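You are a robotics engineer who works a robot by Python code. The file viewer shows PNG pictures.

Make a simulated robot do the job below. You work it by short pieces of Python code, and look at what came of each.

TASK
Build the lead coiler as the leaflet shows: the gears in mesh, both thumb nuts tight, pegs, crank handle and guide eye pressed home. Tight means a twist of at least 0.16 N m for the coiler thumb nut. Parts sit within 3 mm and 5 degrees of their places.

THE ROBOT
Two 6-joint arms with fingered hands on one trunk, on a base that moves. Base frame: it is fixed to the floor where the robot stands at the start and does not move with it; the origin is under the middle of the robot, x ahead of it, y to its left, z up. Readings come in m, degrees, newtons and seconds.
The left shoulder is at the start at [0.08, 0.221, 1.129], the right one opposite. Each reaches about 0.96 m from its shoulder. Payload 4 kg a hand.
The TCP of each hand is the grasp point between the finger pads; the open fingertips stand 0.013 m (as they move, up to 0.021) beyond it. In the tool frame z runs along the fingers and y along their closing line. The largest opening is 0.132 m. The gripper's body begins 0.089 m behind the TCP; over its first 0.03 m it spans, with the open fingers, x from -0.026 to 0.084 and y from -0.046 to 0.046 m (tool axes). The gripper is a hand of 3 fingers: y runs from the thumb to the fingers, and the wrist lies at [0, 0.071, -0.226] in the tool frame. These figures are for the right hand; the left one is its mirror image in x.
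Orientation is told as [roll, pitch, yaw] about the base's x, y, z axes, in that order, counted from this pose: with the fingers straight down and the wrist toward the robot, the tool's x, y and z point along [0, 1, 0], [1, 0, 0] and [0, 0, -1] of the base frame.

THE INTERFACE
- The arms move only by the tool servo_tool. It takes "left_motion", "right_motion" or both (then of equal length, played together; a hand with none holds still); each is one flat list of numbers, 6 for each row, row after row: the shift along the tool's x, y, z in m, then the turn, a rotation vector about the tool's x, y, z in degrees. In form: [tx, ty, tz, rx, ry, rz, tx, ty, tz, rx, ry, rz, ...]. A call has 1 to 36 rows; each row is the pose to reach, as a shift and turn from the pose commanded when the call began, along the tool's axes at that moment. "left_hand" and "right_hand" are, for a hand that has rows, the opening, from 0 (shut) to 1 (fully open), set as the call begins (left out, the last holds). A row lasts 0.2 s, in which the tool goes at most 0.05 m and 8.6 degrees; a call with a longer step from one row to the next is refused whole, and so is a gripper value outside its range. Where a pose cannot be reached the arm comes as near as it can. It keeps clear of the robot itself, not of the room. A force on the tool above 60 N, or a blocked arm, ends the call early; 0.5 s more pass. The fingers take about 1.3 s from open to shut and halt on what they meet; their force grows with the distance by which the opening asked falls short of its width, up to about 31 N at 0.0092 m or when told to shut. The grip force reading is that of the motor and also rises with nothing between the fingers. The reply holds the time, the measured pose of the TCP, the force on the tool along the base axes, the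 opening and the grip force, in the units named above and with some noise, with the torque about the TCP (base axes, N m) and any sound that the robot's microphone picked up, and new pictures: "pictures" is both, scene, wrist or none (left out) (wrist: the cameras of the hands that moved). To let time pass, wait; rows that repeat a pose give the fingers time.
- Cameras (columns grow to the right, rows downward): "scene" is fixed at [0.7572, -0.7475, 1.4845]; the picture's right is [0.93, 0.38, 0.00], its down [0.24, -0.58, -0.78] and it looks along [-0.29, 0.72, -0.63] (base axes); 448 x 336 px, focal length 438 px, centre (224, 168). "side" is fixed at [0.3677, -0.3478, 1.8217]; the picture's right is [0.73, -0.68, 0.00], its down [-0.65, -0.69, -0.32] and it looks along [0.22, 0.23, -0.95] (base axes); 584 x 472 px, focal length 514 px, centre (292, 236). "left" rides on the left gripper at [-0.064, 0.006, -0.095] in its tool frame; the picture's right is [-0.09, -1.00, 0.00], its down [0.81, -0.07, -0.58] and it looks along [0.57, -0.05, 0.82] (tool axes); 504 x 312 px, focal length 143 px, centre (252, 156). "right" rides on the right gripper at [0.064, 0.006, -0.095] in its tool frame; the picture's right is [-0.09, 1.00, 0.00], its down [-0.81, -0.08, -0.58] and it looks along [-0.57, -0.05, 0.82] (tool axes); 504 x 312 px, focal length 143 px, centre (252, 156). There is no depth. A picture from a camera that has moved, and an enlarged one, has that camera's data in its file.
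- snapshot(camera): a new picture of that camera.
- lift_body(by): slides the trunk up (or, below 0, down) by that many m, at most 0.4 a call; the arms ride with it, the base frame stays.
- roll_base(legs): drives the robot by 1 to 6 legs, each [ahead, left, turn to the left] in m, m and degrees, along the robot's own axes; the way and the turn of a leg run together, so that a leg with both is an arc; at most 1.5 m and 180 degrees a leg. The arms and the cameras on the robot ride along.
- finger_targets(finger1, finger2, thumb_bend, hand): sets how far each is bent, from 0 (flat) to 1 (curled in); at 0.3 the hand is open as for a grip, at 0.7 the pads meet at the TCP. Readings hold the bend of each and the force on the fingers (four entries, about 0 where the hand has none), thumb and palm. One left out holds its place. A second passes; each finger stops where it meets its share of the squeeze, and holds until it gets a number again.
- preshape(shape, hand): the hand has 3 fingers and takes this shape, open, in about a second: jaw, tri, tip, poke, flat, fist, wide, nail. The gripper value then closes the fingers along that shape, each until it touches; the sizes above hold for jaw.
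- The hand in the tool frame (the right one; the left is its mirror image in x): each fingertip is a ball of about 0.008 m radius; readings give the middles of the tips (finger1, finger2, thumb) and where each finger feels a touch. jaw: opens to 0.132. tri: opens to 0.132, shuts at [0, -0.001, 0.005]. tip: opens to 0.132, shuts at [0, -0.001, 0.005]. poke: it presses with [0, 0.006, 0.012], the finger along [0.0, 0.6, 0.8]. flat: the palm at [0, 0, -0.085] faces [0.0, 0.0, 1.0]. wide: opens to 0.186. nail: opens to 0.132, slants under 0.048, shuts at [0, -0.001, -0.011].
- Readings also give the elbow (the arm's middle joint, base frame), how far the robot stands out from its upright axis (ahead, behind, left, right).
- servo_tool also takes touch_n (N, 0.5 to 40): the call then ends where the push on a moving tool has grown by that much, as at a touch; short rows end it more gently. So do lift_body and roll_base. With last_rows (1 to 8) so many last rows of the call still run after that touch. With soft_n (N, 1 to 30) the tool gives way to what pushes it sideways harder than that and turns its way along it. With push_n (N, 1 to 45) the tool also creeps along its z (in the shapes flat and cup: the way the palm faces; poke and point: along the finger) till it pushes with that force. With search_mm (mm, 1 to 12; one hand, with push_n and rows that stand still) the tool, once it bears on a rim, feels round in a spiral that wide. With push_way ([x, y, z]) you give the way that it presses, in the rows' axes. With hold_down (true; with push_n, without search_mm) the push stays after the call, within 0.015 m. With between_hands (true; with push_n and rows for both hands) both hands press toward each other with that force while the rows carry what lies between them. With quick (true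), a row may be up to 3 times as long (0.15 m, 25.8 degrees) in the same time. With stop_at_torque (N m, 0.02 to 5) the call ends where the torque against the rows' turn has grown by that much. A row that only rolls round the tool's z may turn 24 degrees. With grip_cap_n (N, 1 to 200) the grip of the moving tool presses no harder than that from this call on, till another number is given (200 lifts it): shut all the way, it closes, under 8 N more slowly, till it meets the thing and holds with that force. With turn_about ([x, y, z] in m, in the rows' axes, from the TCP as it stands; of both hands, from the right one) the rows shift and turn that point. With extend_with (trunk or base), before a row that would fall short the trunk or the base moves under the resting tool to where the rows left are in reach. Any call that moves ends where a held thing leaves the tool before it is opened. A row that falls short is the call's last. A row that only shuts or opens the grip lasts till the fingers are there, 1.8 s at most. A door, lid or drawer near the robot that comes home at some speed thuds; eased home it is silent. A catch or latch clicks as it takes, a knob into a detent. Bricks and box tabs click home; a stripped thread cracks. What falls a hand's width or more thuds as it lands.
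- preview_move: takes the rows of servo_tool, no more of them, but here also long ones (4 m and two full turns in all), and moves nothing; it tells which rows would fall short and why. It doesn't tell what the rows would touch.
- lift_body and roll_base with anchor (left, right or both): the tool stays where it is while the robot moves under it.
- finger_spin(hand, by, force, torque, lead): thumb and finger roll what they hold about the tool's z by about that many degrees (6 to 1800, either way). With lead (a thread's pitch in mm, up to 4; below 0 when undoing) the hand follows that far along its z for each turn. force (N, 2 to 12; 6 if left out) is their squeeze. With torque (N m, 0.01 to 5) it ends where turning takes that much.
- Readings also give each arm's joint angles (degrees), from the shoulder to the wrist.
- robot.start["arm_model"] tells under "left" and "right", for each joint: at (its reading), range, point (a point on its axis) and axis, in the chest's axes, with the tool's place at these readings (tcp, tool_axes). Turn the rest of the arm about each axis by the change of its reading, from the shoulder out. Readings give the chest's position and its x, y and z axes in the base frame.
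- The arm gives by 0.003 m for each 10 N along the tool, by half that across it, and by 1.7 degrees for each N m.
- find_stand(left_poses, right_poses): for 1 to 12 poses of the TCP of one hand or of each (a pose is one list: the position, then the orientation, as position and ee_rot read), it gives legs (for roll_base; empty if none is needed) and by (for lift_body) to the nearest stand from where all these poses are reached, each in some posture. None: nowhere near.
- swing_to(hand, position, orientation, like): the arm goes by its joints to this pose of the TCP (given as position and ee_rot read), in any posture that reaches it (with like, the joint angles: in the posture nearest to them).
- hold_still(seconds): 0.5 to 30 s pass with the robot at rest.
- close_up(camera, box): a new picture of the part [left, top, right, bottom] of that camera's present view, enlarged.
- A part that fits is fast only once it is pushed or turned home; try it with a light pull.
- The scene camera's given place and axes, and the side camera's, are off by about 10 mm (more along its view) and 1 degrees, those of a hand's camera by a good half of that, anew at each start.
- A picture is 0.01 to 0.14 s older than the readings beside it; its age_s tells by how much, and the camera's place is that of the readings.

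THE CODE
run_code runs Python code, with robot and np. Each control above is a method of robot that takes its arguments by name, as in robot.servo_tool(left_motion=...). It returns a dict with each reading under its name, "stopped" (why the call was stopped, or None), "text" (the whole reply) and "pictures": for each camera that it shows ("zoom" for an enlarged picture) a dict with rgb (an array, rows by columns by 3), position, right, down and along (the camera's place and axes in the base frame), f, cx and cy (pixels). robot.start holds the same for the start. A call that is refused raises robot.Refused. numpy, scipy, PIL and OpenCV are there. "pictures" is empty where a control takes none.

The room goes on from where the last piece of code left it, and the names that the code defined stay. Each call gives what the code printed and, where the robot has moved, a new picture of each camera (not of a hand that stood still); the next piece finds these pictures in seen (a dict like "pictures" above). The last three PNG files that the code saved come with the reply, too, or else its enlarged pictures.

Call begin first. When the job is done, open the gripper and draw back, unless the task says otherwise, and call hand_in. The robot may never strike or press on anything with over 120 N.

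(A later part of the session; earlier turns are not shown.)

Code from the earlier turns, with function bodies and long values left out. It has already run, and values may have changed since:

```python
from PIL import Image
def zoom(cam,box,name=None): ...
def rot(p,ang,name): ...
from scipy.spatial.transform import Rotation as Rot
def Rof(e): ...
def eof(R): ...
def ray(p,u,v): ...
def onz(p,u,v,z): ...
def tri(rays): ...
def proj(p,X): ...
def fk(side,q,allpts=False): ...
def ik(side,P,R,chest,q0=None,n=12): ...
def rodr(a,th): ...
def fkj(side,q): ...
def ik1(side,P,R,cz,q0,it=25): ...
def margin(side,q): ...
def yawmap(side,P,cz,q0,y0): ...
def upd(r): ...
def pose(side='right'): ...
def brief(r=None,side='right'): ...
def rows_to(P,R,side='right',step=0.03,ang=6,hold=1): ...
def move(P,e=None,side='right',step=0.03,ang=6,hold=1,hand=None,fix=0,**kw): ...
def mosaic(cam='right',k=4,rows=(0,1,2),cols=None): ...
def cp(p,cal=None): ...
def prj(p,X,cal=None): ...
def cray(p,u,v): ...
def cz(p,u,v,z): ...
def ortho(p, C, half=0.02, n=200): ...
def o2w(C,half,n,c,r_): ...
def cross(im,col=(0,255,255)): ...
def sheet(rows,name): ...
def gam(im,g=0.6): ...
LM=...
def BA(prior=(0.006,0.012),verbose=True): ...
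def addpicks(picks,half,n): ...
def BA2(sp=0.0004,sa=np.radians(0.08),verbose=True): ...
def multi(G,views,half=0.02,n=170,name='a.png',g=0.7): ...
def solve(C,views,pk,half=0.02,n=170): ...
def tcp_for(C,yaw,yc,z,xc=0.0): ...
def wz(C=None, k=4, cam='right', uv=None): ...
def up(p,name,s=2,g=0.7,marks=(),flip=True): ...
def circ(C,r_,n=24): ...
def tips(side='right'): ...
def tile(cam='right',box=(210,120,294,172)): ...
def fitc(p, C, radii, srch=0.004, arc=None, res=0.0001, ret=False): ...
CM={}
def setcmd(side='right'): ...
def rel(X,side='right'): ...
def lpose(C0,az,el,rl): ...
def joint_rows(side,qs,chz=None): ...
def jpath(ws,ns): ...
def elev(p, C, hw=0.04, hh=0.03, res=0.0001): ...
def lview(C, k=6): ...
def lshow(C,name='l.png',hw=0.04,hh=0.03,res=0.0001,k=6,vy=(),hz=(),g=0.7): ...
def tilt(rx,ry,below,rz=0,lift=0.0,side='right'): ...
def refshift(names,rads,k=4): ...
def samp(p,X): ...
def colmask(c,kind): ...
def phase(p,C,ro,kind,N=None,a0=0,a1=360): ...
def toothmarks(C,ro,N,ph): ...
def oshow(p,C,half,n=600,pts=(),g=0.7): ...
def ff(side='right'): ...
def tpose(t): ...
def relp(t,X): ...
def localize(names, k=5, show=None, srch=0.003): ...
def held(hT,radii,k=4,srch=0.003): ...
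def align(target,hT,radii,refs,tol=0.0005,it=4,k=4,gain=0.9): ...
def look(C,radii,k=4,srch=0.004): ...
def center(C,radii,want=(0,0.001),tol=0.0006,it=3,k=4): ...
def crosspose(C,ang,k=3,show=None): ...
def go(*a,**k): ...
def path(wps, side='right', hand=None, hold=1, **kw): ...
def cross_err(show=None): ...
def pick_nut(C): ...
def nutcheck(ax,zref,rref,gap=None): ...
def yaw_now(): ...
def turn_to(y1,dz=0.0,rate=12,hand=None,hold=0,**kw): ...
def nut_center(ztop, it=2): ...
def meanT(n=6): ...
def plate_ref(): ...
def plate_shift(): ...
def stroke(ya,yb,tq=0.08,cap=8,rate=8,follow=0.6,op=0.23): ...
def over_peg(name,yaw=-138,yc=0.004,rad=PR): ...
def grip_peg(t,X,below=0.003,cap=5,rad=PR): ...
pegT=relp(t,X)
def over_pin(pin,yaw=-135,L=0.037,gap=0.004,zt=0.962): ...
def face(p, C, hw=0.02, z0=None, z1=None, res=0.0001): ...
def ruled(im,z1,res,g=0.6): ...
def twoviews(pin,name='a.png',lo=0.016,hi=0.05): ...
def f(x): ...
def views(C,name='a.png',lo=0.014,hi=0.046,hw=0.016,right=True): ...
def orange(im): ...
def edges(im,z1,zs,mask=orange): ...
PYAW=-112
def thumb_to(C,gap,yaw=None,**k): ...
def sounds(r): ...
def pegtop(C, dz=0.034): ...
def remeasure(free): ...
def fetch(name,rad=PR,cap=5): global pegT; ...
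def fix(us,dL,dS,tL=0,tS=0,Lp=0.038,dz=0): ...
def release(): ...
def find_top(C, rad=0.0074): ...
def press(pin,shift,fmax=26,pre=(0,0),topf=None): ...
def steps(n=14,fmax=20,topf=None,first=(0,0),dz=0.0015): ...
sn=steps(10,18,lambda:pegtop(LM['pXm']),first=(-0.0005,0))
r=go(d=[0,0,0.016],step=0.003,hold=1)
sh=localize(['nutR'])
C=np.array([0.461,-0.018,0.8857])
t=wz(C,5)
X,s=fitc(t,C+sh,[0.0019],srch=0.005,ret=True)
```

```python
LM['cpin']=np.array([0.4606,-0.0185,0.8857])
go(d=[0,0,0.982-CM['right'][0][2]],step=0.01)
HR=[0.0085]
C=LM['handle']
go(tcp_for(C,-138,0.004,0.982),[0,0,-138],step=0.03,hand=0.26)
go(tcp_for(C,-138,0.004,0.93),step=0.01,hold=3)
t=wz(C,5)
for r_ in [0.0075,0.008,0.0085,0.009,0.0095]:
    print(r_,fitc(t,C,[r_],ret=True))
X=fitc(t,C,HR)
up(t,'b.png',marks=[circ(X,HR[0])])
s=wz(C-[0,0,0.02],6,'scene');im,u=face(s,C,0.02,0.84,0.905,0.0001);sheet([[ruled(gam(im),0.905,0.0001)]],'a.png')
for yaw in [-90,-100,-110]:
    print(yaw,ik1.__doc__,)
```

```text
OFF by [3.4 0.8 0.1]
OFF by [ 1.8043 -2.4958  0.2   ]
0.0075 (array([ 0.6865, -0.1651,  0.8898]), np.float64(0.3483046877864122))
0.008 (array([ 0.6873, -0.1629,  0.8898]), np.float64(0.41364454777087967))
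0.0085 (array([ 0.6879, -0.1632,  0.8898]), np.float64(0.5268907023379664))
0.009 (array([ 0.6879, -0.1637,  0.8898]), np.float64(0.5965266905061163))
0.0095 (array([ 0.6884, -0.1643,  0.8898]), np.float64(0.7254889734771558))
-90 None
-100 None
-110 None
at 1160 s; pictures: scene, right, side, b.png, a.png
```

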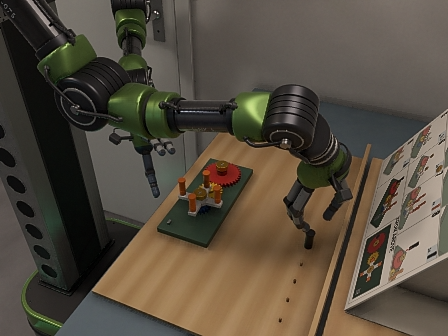

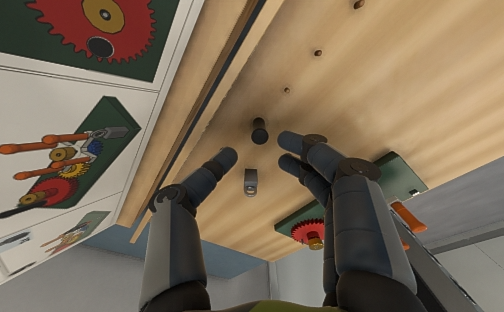

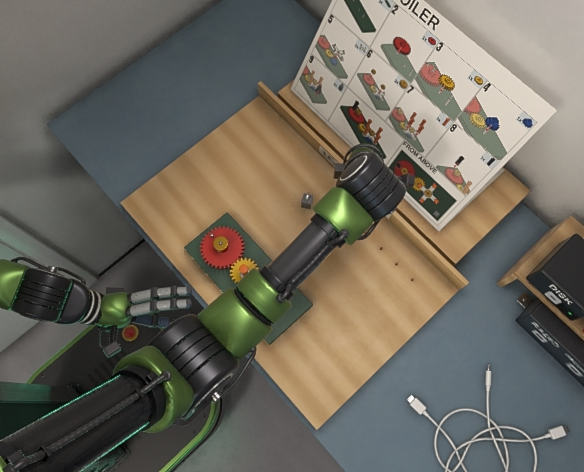

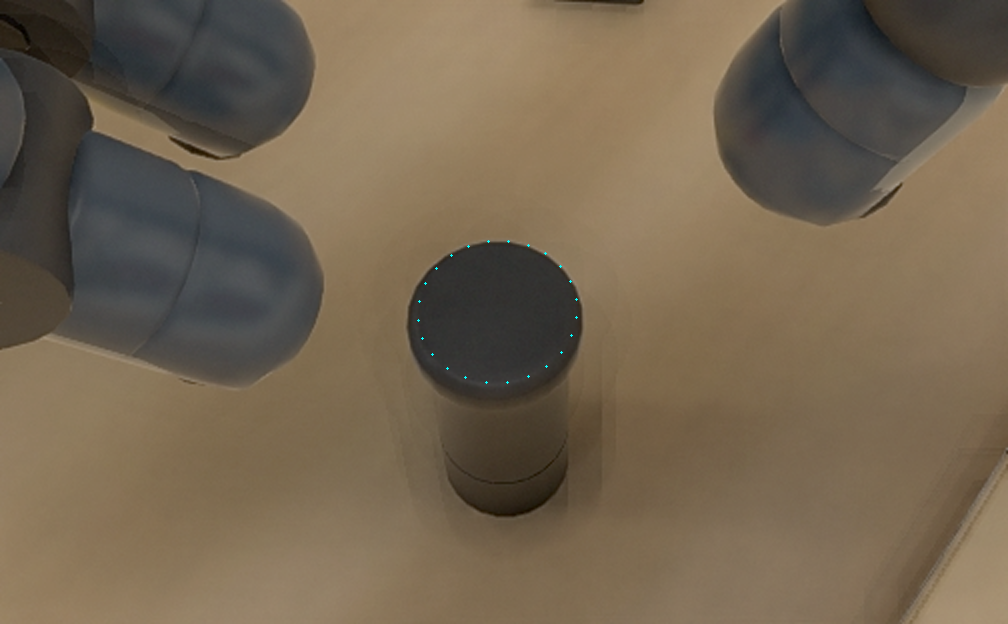

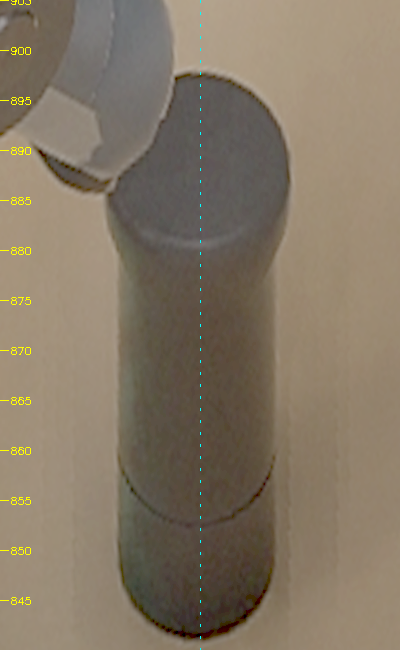

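```python
def prev(poses):
    p0,r0=CM['right'];rows=[]
    for P,e in poses:
        R=Rof(e) if np.ndim(e)==1 else e
        rows+=list(r0.T@(np.array(P)-p0))+list(Rot.from_matrix(r0.T@R).as_rotvec(degrees=True))
    return robot.preview_move(right_motion=rows)['text']
for yaw in [-90,-100,-110]:
    print(yaw,prev([([0.46,-0.018,0.98],[0,0,yaw]),([0.46,-0.018,0.91],[0,0,yaw])]))
HR=[0.0094]
fetch('handle',rad=HR,cap=6);print(pegT)
```

```text
-90 every row is in reach
right fingertips at the last pose, as now bent (base frame): [[0.474, -0.043, 0.906], [0.45, -0.044, 0.906], [0.463, 0.008, 0.906]]
-100 every row is in reach
right fingertips at the last pose, as now bent (base frame): [[0.47, -0.045, 0.906], [0.446, -0.041, 0.906], [0.467, 0.008, 0.906]]
-110 every row is in reach
right fingertips at the last pose, as now bent (base frame): [[0.465, -0.046, 0.906], [0.442, -0.038, 0.906], [0.472, 0.006, 0.906]]
OFF by [ 2.9043 -1.7958  0.3   ]
OFF by [ 3.2043 -2.4958  0.4502]
seen [ 0.6894 -0.1626  0.8898] in tool [-1.21  4.23 21.09] 0.71
OFF by [ 2.7878 -1.2668  0.8502]
seen [ 0.6893 -0.1637  0.8898] in tool [-0.5   4.4  21.33] 0.71
seen [ 0.6888 -0.1626  0.8898] in tool [ 0.76  3.62 21.1 ] 0.72
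seen [ 0.6883 -0.1641  0.8898] in tool [ 0.96  3.57 -2.1 ] 0.69
r P [0.6917, -0.1611, 0.887] e [0.0, 0.3, -138.2] F [-0.33, -0.28, -0.03] T [-0.04, 0.0, 0.01] w 0.0072 gf 6.7 stop None {}
  ff [2.7, 2.4, 0.1, 0.1, 5.2, 0.0] tips [[12.4, 12.6, 5.8], [-11.1, 11.0, 5.2], [-0.3, -11.6, 4.3]]
seen [ 0.6873 -0.1642  0.8898] in tool [ 0.3   4.25 -2.21] 0.57
r P [0.6912, -0.1607, 0.8921] e [0.0, 0.3, -138.2] F [-0.34, -0.03, -0.33] T [-0.01, -0.01, 0.01] w 0.0059 gf 5.8 stop None {}
  ff [3.0, 2.4, 0.1, 0.0, 5.1, 0.0] tips [[12.4, 11.5, 4.8], [-11.1, 11.0, 5.2], [-0.3, -11.6, 4.3]]
held [ 0.6879 -0.1635  0.894 ] in tool [-0.02  3.41 -2.2 ] 0.58
r P [0.6915, -0.1615, 0.9805] e [0.0, 0.3, -138.2] F [-0.2, -0.2, 0.3] T [0.01, -0.04, 0.01] w 0.0074 gf 6.0 stop None {}
  ff [3.2, 2.9, 0.1, 0.0, 5.8, 0.1] tips [[12.0, 11.6, 5.7], [-11.1, 11.0, 5.2], [-0.3, -11.6, 4.3]]
[-0.      0.0034 -0.0022]
at 1176 s; pictures: scene, right, side, b.png
```

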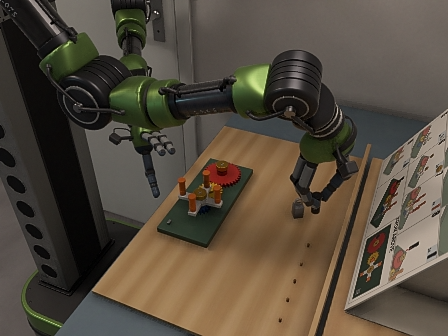

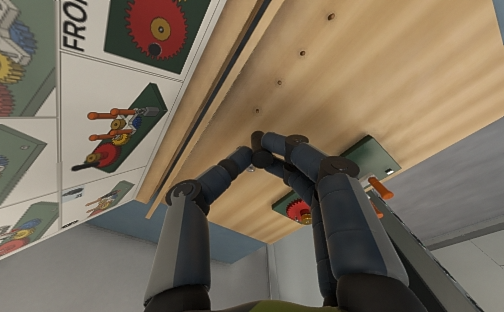

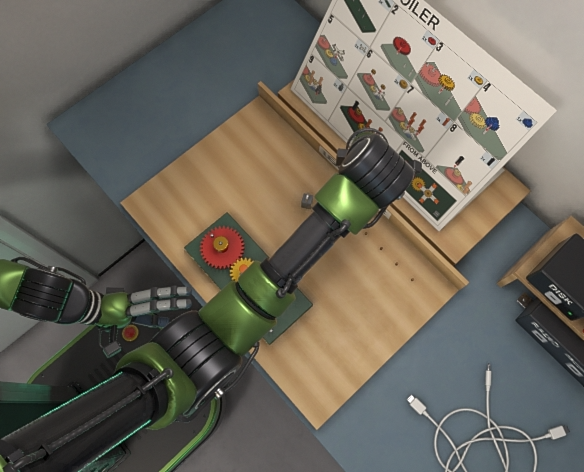

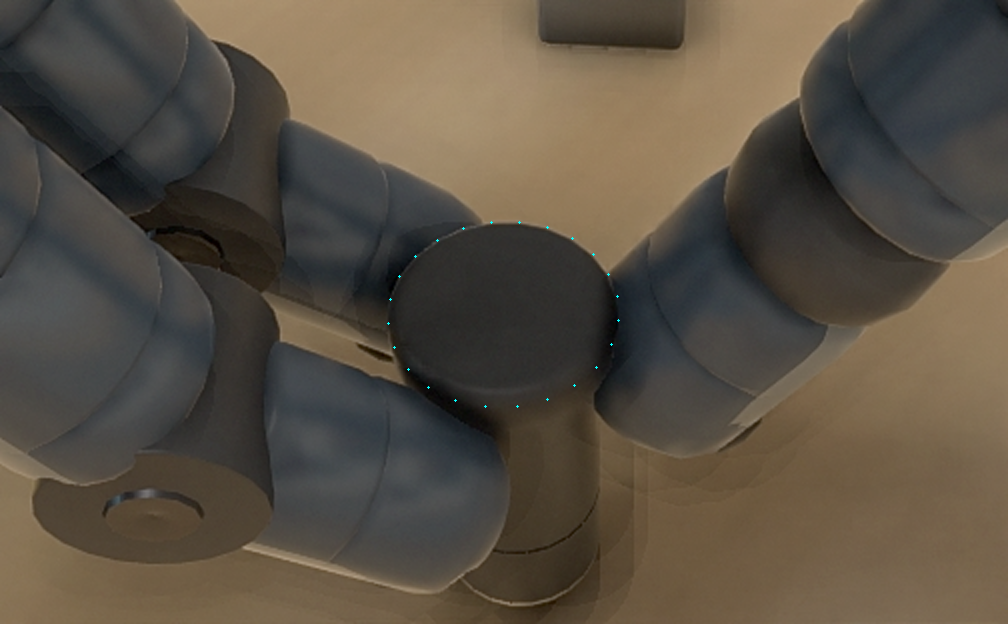

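```python
over_pin('cpin',yaw=-95,L=0.040,gap=0.005,zt=0.982)
raw,us=views(LM['cpin'],hi=0.05);print(us)
```

```text
OFF by [ 4.2777 -0.2973 -0.4   ]
r P [0.4637, -0.016, 0.9289] e [-0.1, 0.1, -95.1] F [-0.11, 0.03, -0.24] T [0.01, 0.03, 0.02] w 0.0056 gf 6.2 stop None {}
  ff [3.1, 2.7, 0.0, 0.1, 5.1, 0.0] tips [[12.5, 11.0, 5.2], [-11.1, 11.0, 5.2], [-0.3, -11.6, 4.3]]
[array([ 0.2373, -0.9714]), array([0.9269, 0.3752]), array([0.069 , 0.9976])]
at 1182 s; pictures: scene, right, side, a.png
```

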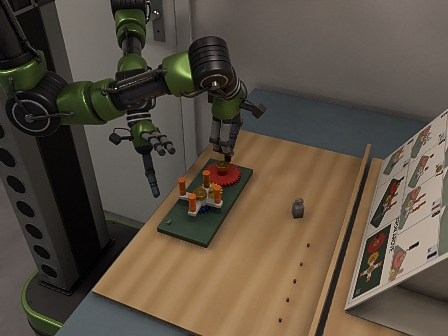

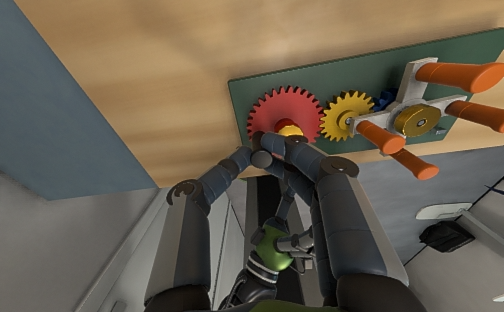

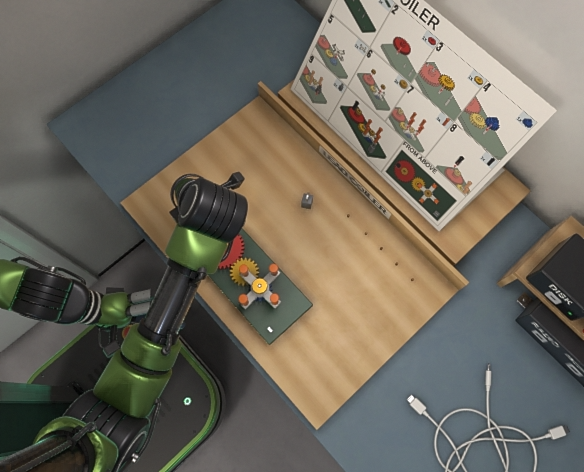

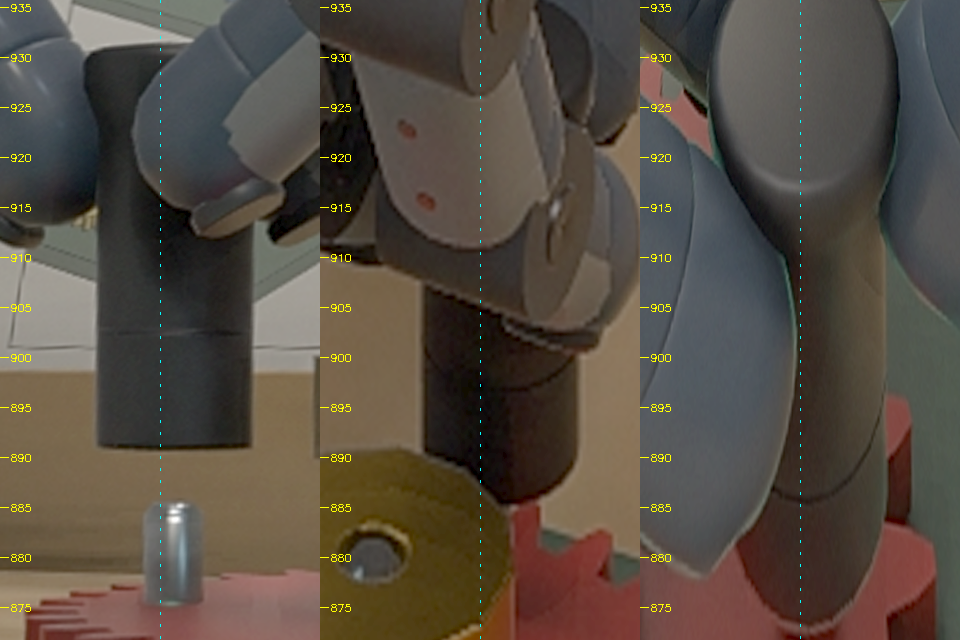

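```python
fix(us,0.2,1.6,0,0,Lp=0.040,dz=-0.003)
raw,us=views(LM['cpin'],hi=0.05)
```

```text
offset [1.6466 0.1963] tilt [ 0. -0.]
at 1182 s; pictures: scene, right, side, a.png
```

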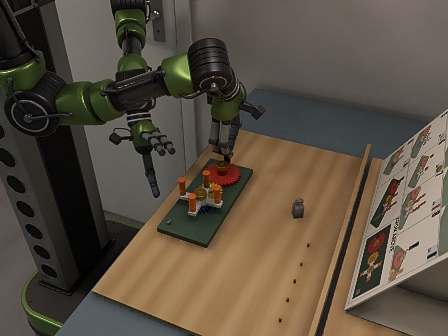

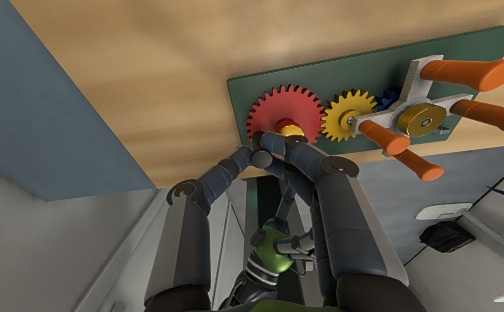

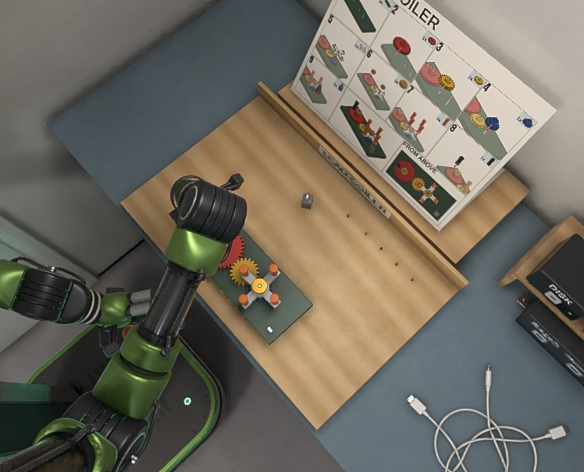

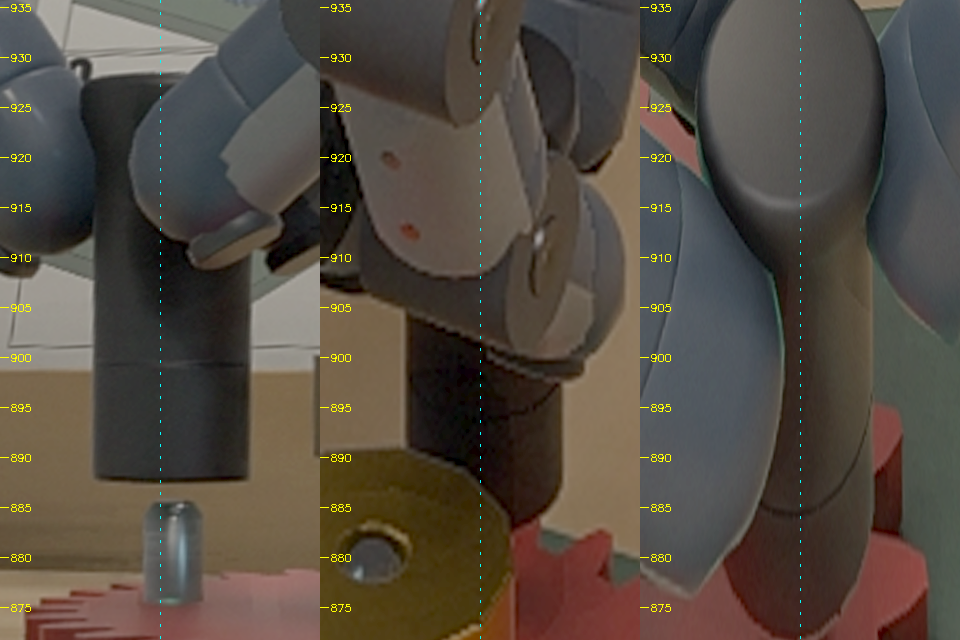

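```python
r=go(d=[0,0,-0.0075],step=0.0005,touch_n=2.5,hold=2);brief();ff()
raw,us=views(LM['cpin'],hi=0.05)
```

```text
STOP: stopped in row 11 (right hand): the force on the tool changed by as much as was asked; the commanded pose now lies on the row's line, as far along as the tool got
r P [0.4618, -0.015, 0.9233] e [-0.1, 0.1, -95.1] F [0.3, 0.1, 0.4] T [0.0, -0.01, 0.0] w 0.0074 gf 5.9 stop stopped in row 11 (right hand): the force on the tool changed by as much as was asked; the commanded pose now lies on the row's line, as far along as the tool got {}
  ff [3.3, 3.3, 0.0, 0.0, 6.1, 0.0] tips [[12.5, 11.0, 5.2], [-11.1, 11.0, 5.2], [-0.3, -11.6, 4.3]]
at 1185 s; pictures: scene, side, a.png
```

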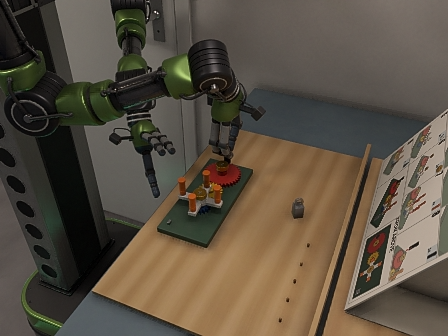

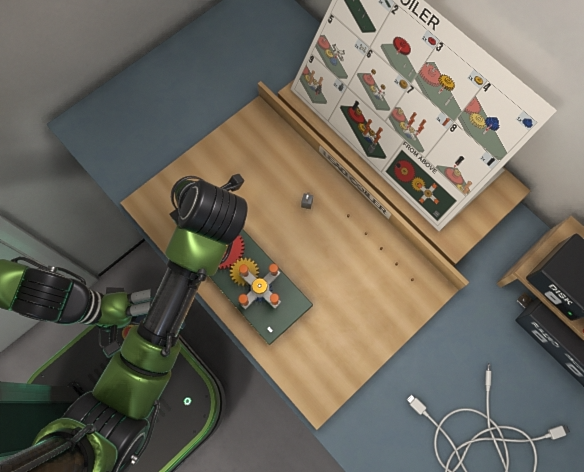

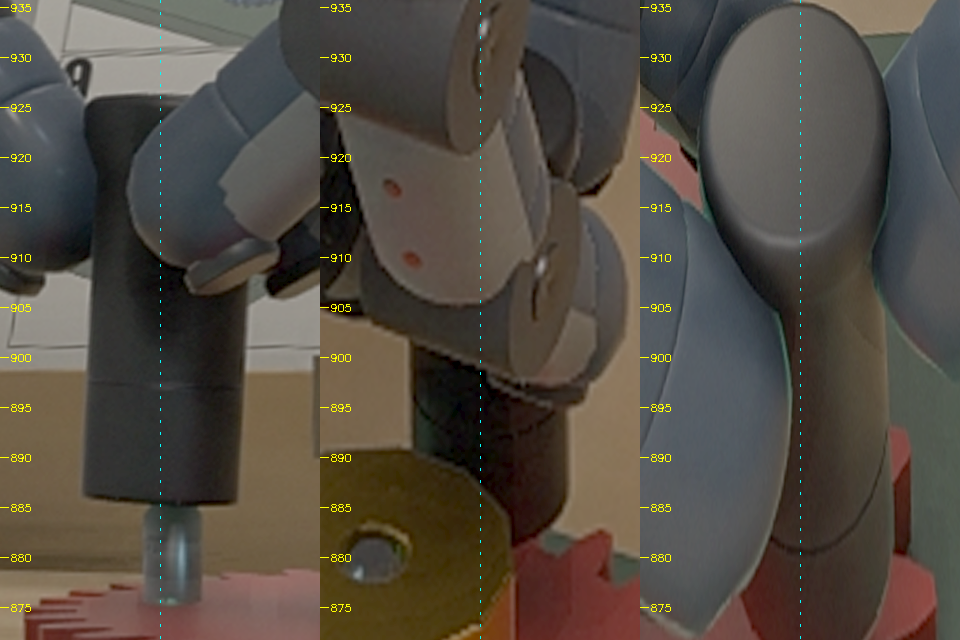

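```python
r=go(d=[0,0,0.0012],step=0.0006,hold=4);brief();ff()
raw,us=views(LM['cpin'],hi=0.05)
```

```text
r P [0.4635, -0.0154, 0.925] e [0.0, 0.1, -95.1] F [-0.08, -0.04, -0.06] T [0.01, 0.0, -0.01] w 0.0074 gf 6.1 stop None {}
  ff [3.3, 3.3, 0.0, 0.1, 6.0, 0.1] tips [[12.5, 11.0, 5.2], [-11.1, 11.0, 5.2], [-0.3, -11.6, 4.3]]
at 1186 s; pictures: scene, side, a.png
```

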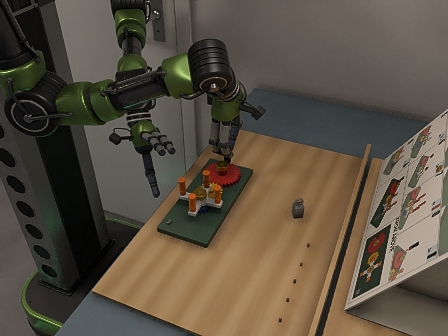

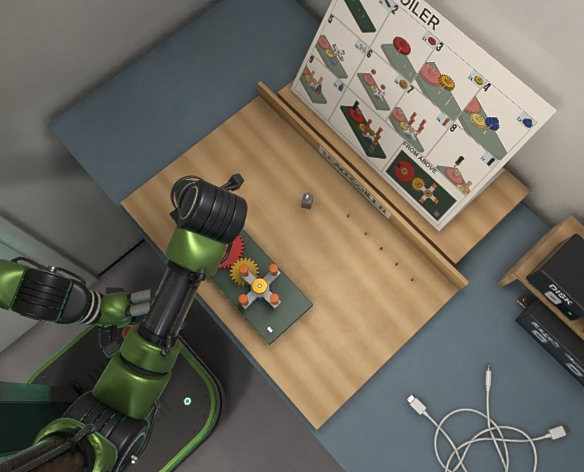

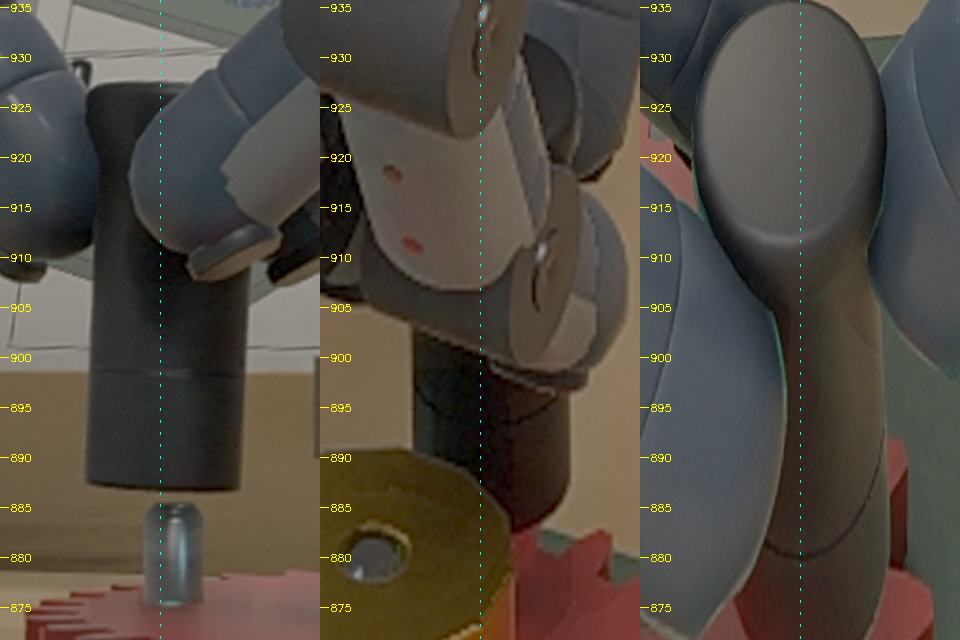

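```python
fix(us,-0.95,0.7,1.2,0,Lp=0.040)
raw,us=views(LM['cpin'],hi=0.05)
```

```text
offset [0.327  1.0578] tilt [ 0.455  -1.1241]
at 1187 s; pictures: scene, side, a.png
```

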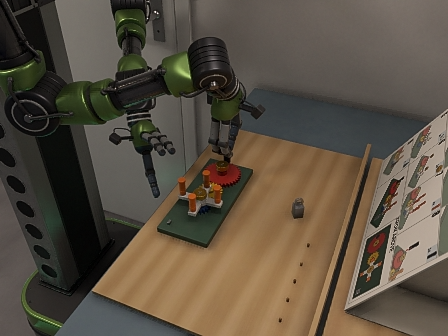

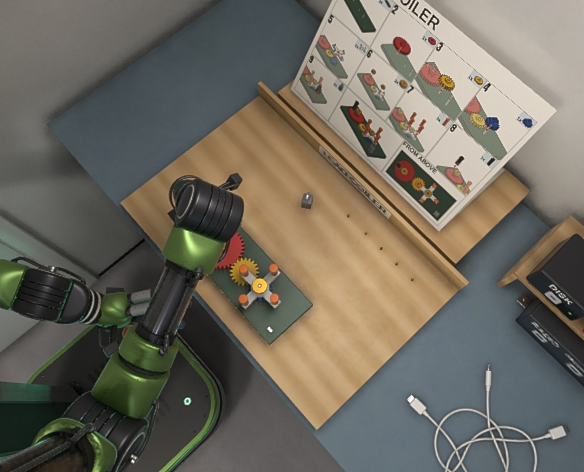

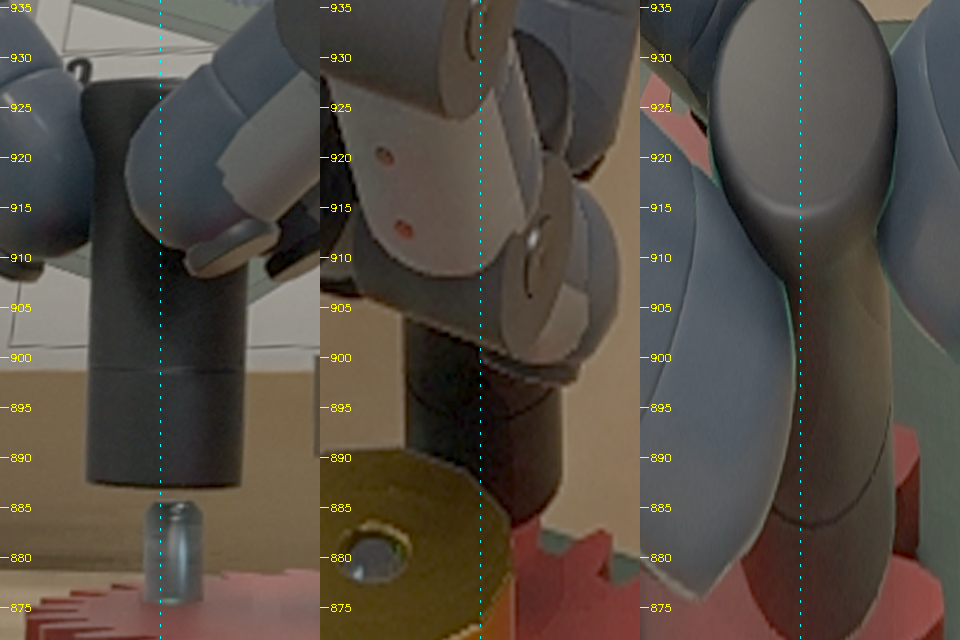

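```python
fix(us,-0.9,0.0,0,0,Lp=0.040)
raw,us=views(LM['cpin'],hi=0.05)
```

```text
offset [-0.3413  0.8431] tilt [ 0. -0.]
at 1188 s; pictures: scene, side, a.png
```

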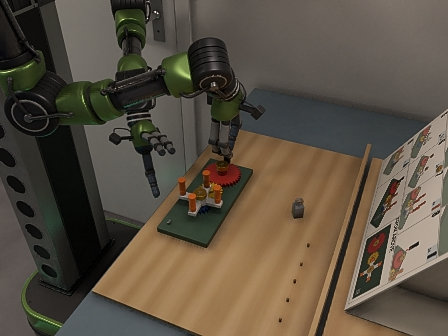

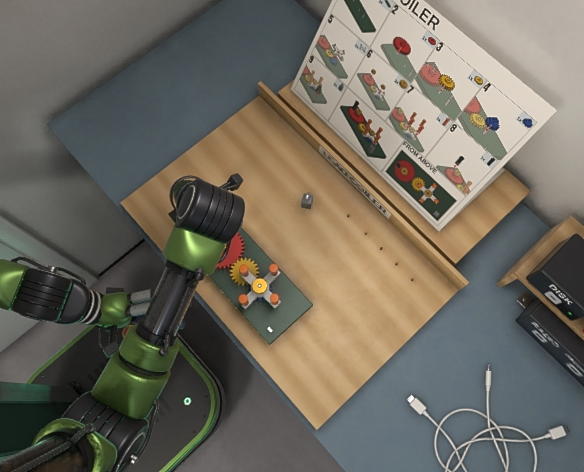

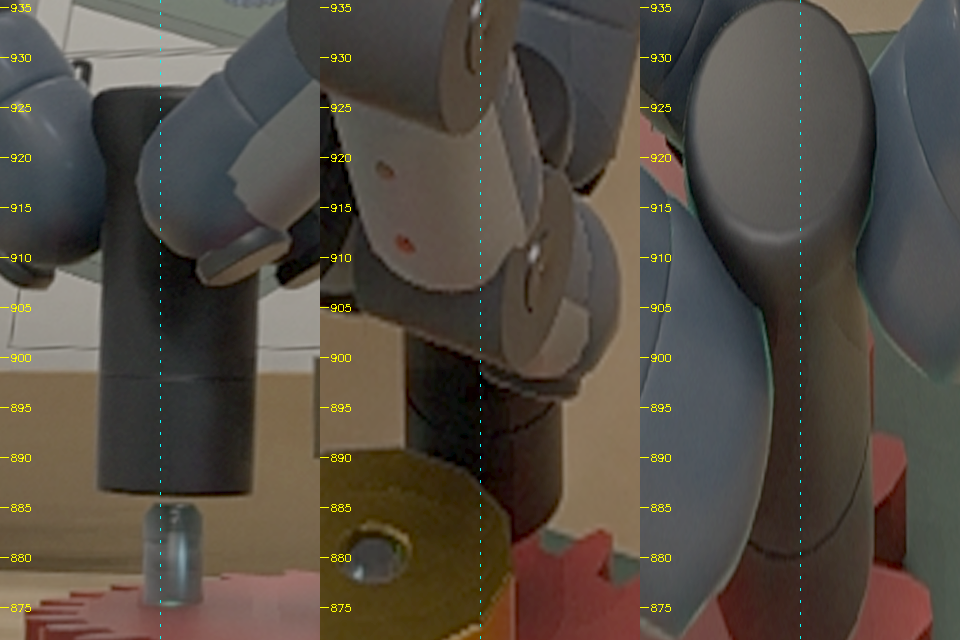

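```python
r=go(d=[0,0,-0.006],step=0.0005,touch_n=2.5,hold=2);brief();ff()
raw,us=views(LM['cpin'],hi=0.05)
```

```text
r P [0.4622, -0.0154, 0.9178] e [0.4, -0.8, -95.1] F [0.51, 0.17, -0.26] T [0.01, 0.01, -0.03] w 0.006 gf 5.4 stop None {}
  ff [3.3, 2.9, 0.0, 0.1, 5.3, 0.0] tips [[12.5, 11.0, 5.2], [-11.1, 11.0, 5.2], [-0.3, -11.6, 4.3]]
at 1191 s; pictures: scene, right, side, a.png
```

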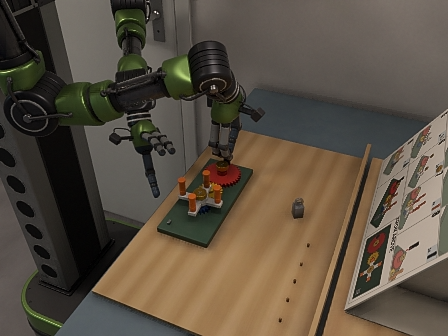

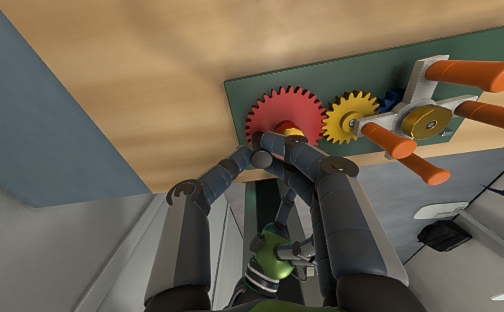

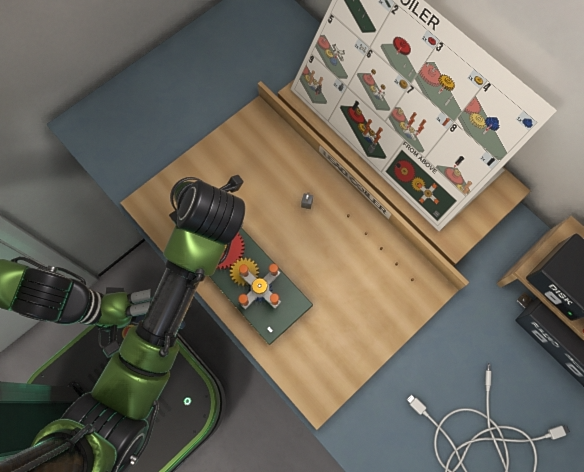

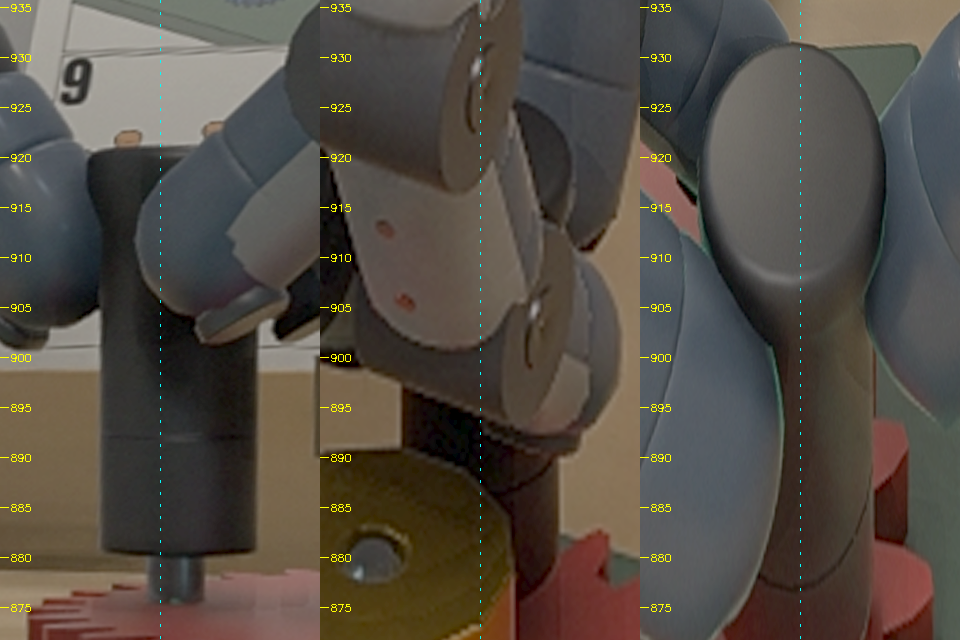

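```python
go(d=[0,0,0.0008],hold=1)
go(hand=0.15,hold=4);brief();ff()
go(d=[0,0,0.03],step=0.004,hold=1);go(d=[0,0,0.02],step=0.01);setcmd()
raw,us=views(LM['cpin'],hi=0.05)
```

```text
r P [0.4622, -0.0155, 0.9179] e [0.4, -0.8, -95.1] F [0.17, -0.04, -0.01] T [-0.01, 0.0, 0.03] w 0.0193 gf 0.1 stop None {}
  ff [0.0, 0.0, 0.0, 0.0, 0.0, 0.1] tips [[12.0, 18.3, 5.1], [-12.1, 16.1, 4.2], [0.3, -19.0, 4.3]]
at 1197 s; pictures: scene, right, side, a.png
```

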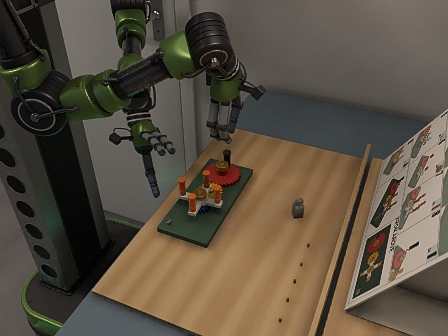

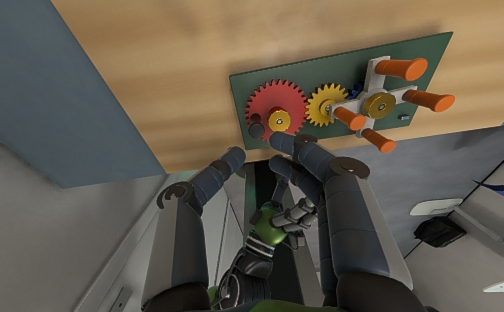

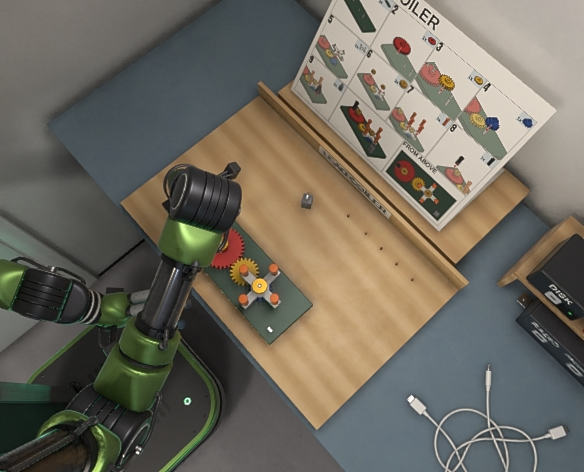

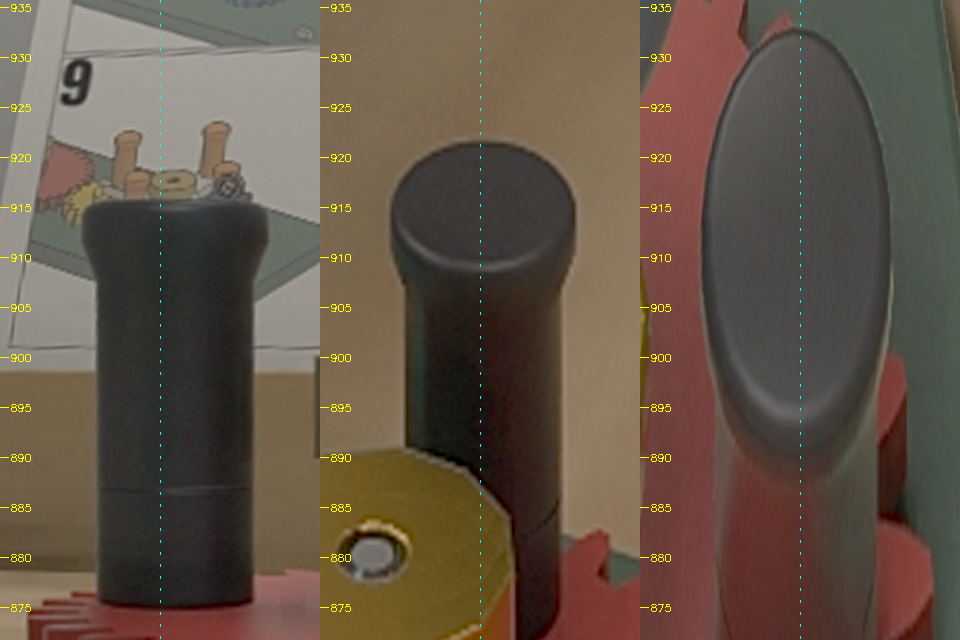

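```python
PY2=-115
top=np.array([0.4606,-0.0187,0.9157])
go(hand=0.73,hold=4)
thumb_to(top,0.035,yaw=PY2,step=0.015,hold=2)
r=thumb_to(top,0.004,yaw=PY2,step=0.003,hold=3,touch_n=2);brief();ff()
raw,us=views(LM['cpin'],hi=0.055)
```

```text
r P [0.4368, -0.0703, 0.9353] e [0.0, 0.0, -114.9] F [0.12, -0.13, -0.04] T [-0.01, -0.03, 0.02] w 0.0969 gf 0.0 stop None {}
  ff [0.0, 0.1, 0.0, 0.0, 0.0, 0.0] tips [[12.1, 55.0, 5.3], [-11.4, 55.3, 4.5], [-0.2, -56.5, 5.7]]
at 1203 s; pictures: scene, right, side, a.png
```

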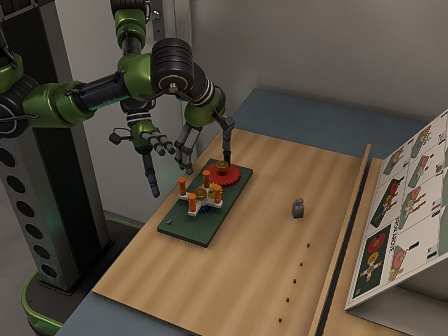

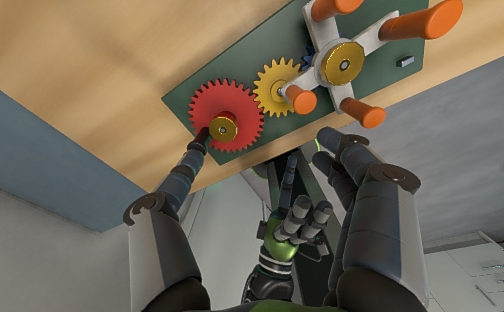

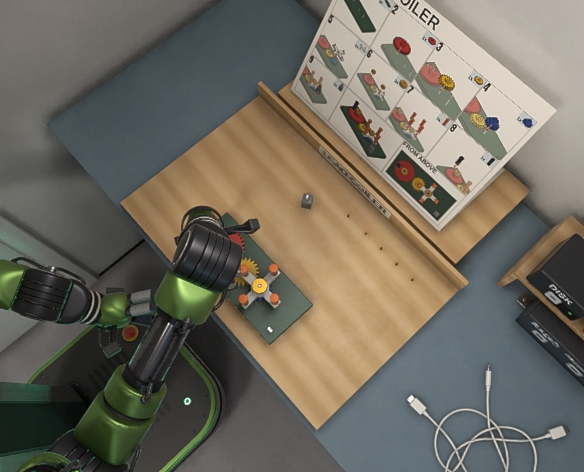

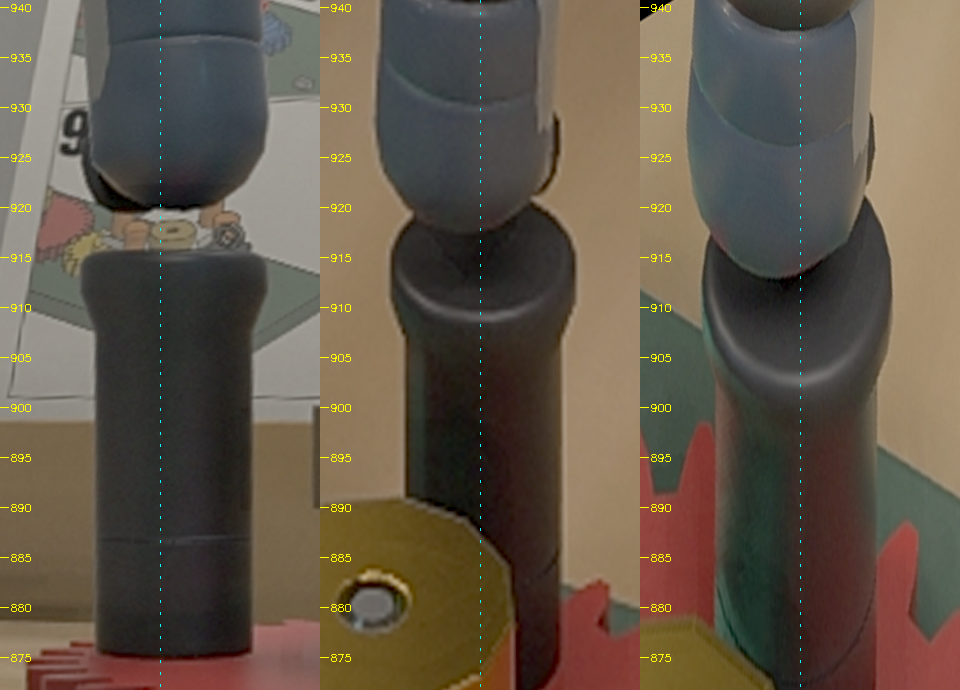

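```python
go(d=[0.002,0.0005,0],hold=1)
r=go(d=[0,0,-0.008],step=0.0005,touch_n=2);brief()
sn=steps(9,15)
ff()
raw,us=views(LM['cpin'],hi=0.055);print(sn)
```

```text
STOP: stopped in row 12 (right hand): the force on the tool changed by as much as was asked; the commanded pose now lies on the row's line, as far along as the tool got
r P [0.4394, -0.0692, 0.9299] e [0.0, 0.0, -114.9] F [1.0, -0.2, 0.4] T [-0.02, 0.01, -0.02] w 0.0952 gf 0.1 stop stopped in row 12 (right hand): the force on the tool changed by as much as was asked; the commanded pose now lies on the row's line, as far along as the tool got {'heard': 'snap'}
F [0.04, 0.17, 2.57] top  []
OFF by [-0.4  0.6  3.8]
F [-0.08, 0.57, 4.42] top  []
OFF by [-0.3  0.6  5.3]
F [-0.84, 0.18, 7.24] top  []
OFF by [-0.2  0.8  6.5]
F [-1.11, -0.25, 9.03] top  []
OFF by [-0.2  1.3  7.5]
F [-1.31, -0.43, 10.96] top  []
OFF by [-0.1  1.4  8.6]
F [-1.31, -1.04, 12.84] top  []
OFF by [0.9 0.5 9.3]
F [-2.13, -1.73, 15.31] top  []
  ff [0.1, 0.0, 0.0, 0.0, 14.5, 0.0] tips [[12.1, 55.0, 5.3], [-11.4, 55.3, 4.5], [0.2, -58.5, 4.2]]
False
at 1214 s; pictures: scene, right, side, a.png
```

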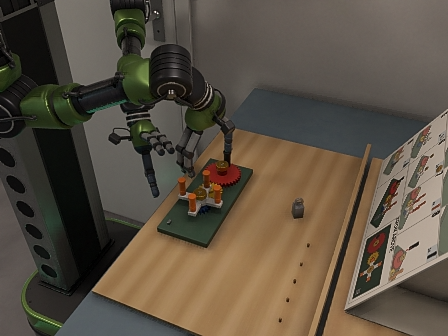

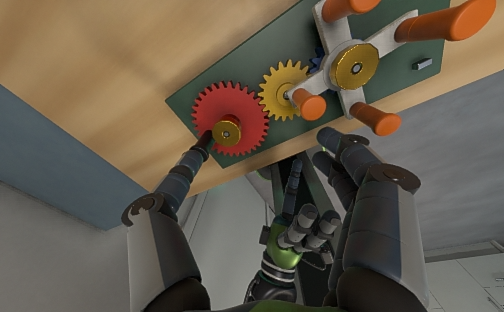

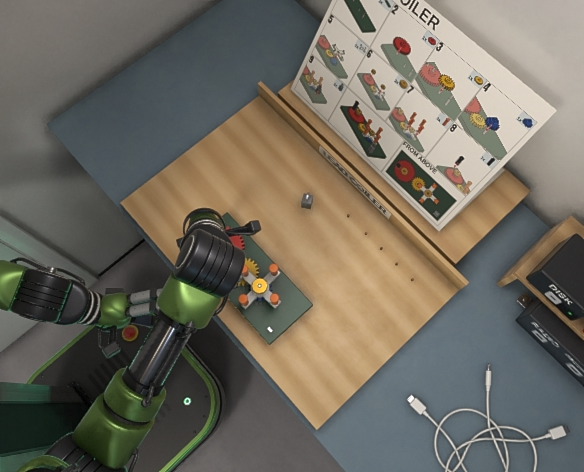

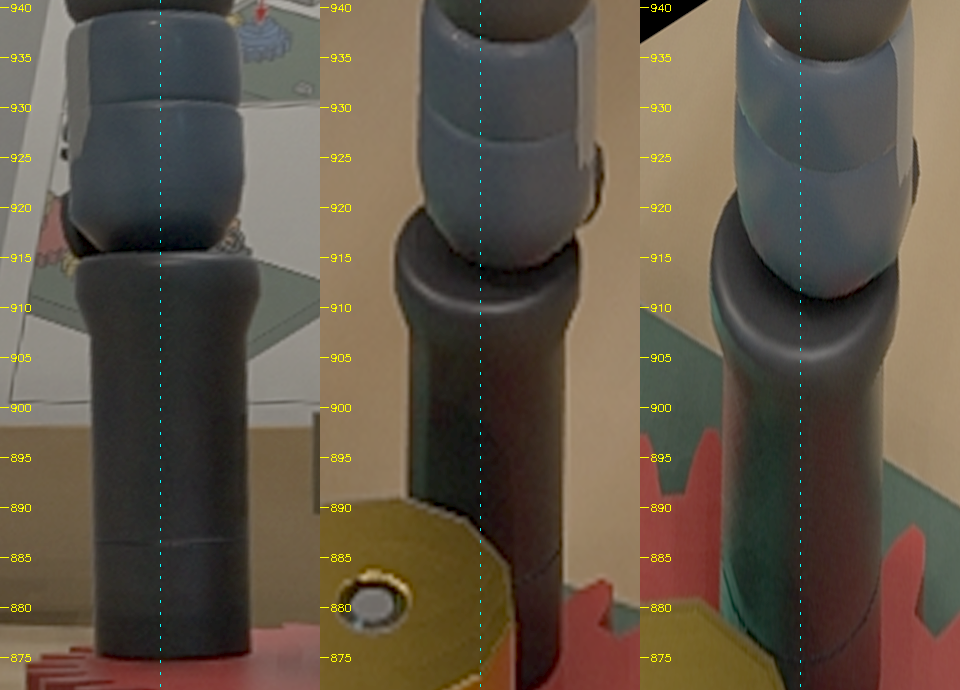

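```python
r=go(d=[0,0,0.02],step=0.003,hold=1);setcmd();CM['right']=(CM['right'][0],Rof([0,0,PY2]))
go(d=[0,0,0.985-CM['right'][0][2]],step=0.01)
E0=np.array([0.645,-0.087,0.87])
go([0.62,-0.10,0.985],[0,0,-125],step=0.03,hand=0.8)
go([0.63,-0.095,0.94],step=0.012,hold=3)
EV=[]
t=wz(E0,5);EV.append(t);up(t,'a.png')
L=lview(E0,6);s=wz(E0,6,'scene');sd=wz(E0,6,'side')
ims=[]
for p in [L,s]:
    im,u=face(p,E0,0.03,0.835,0.905,0.0001);ims.append(ruled(gam(im),0.905,0.0001));print(u)
sheet([ims],'b.png')
```

```text
[-0.0243 -0.9997  0.    ]
[0.986  0.1668 0.    ]
at 1221 s; pictures: scene, right, side, a.png, b.png
```

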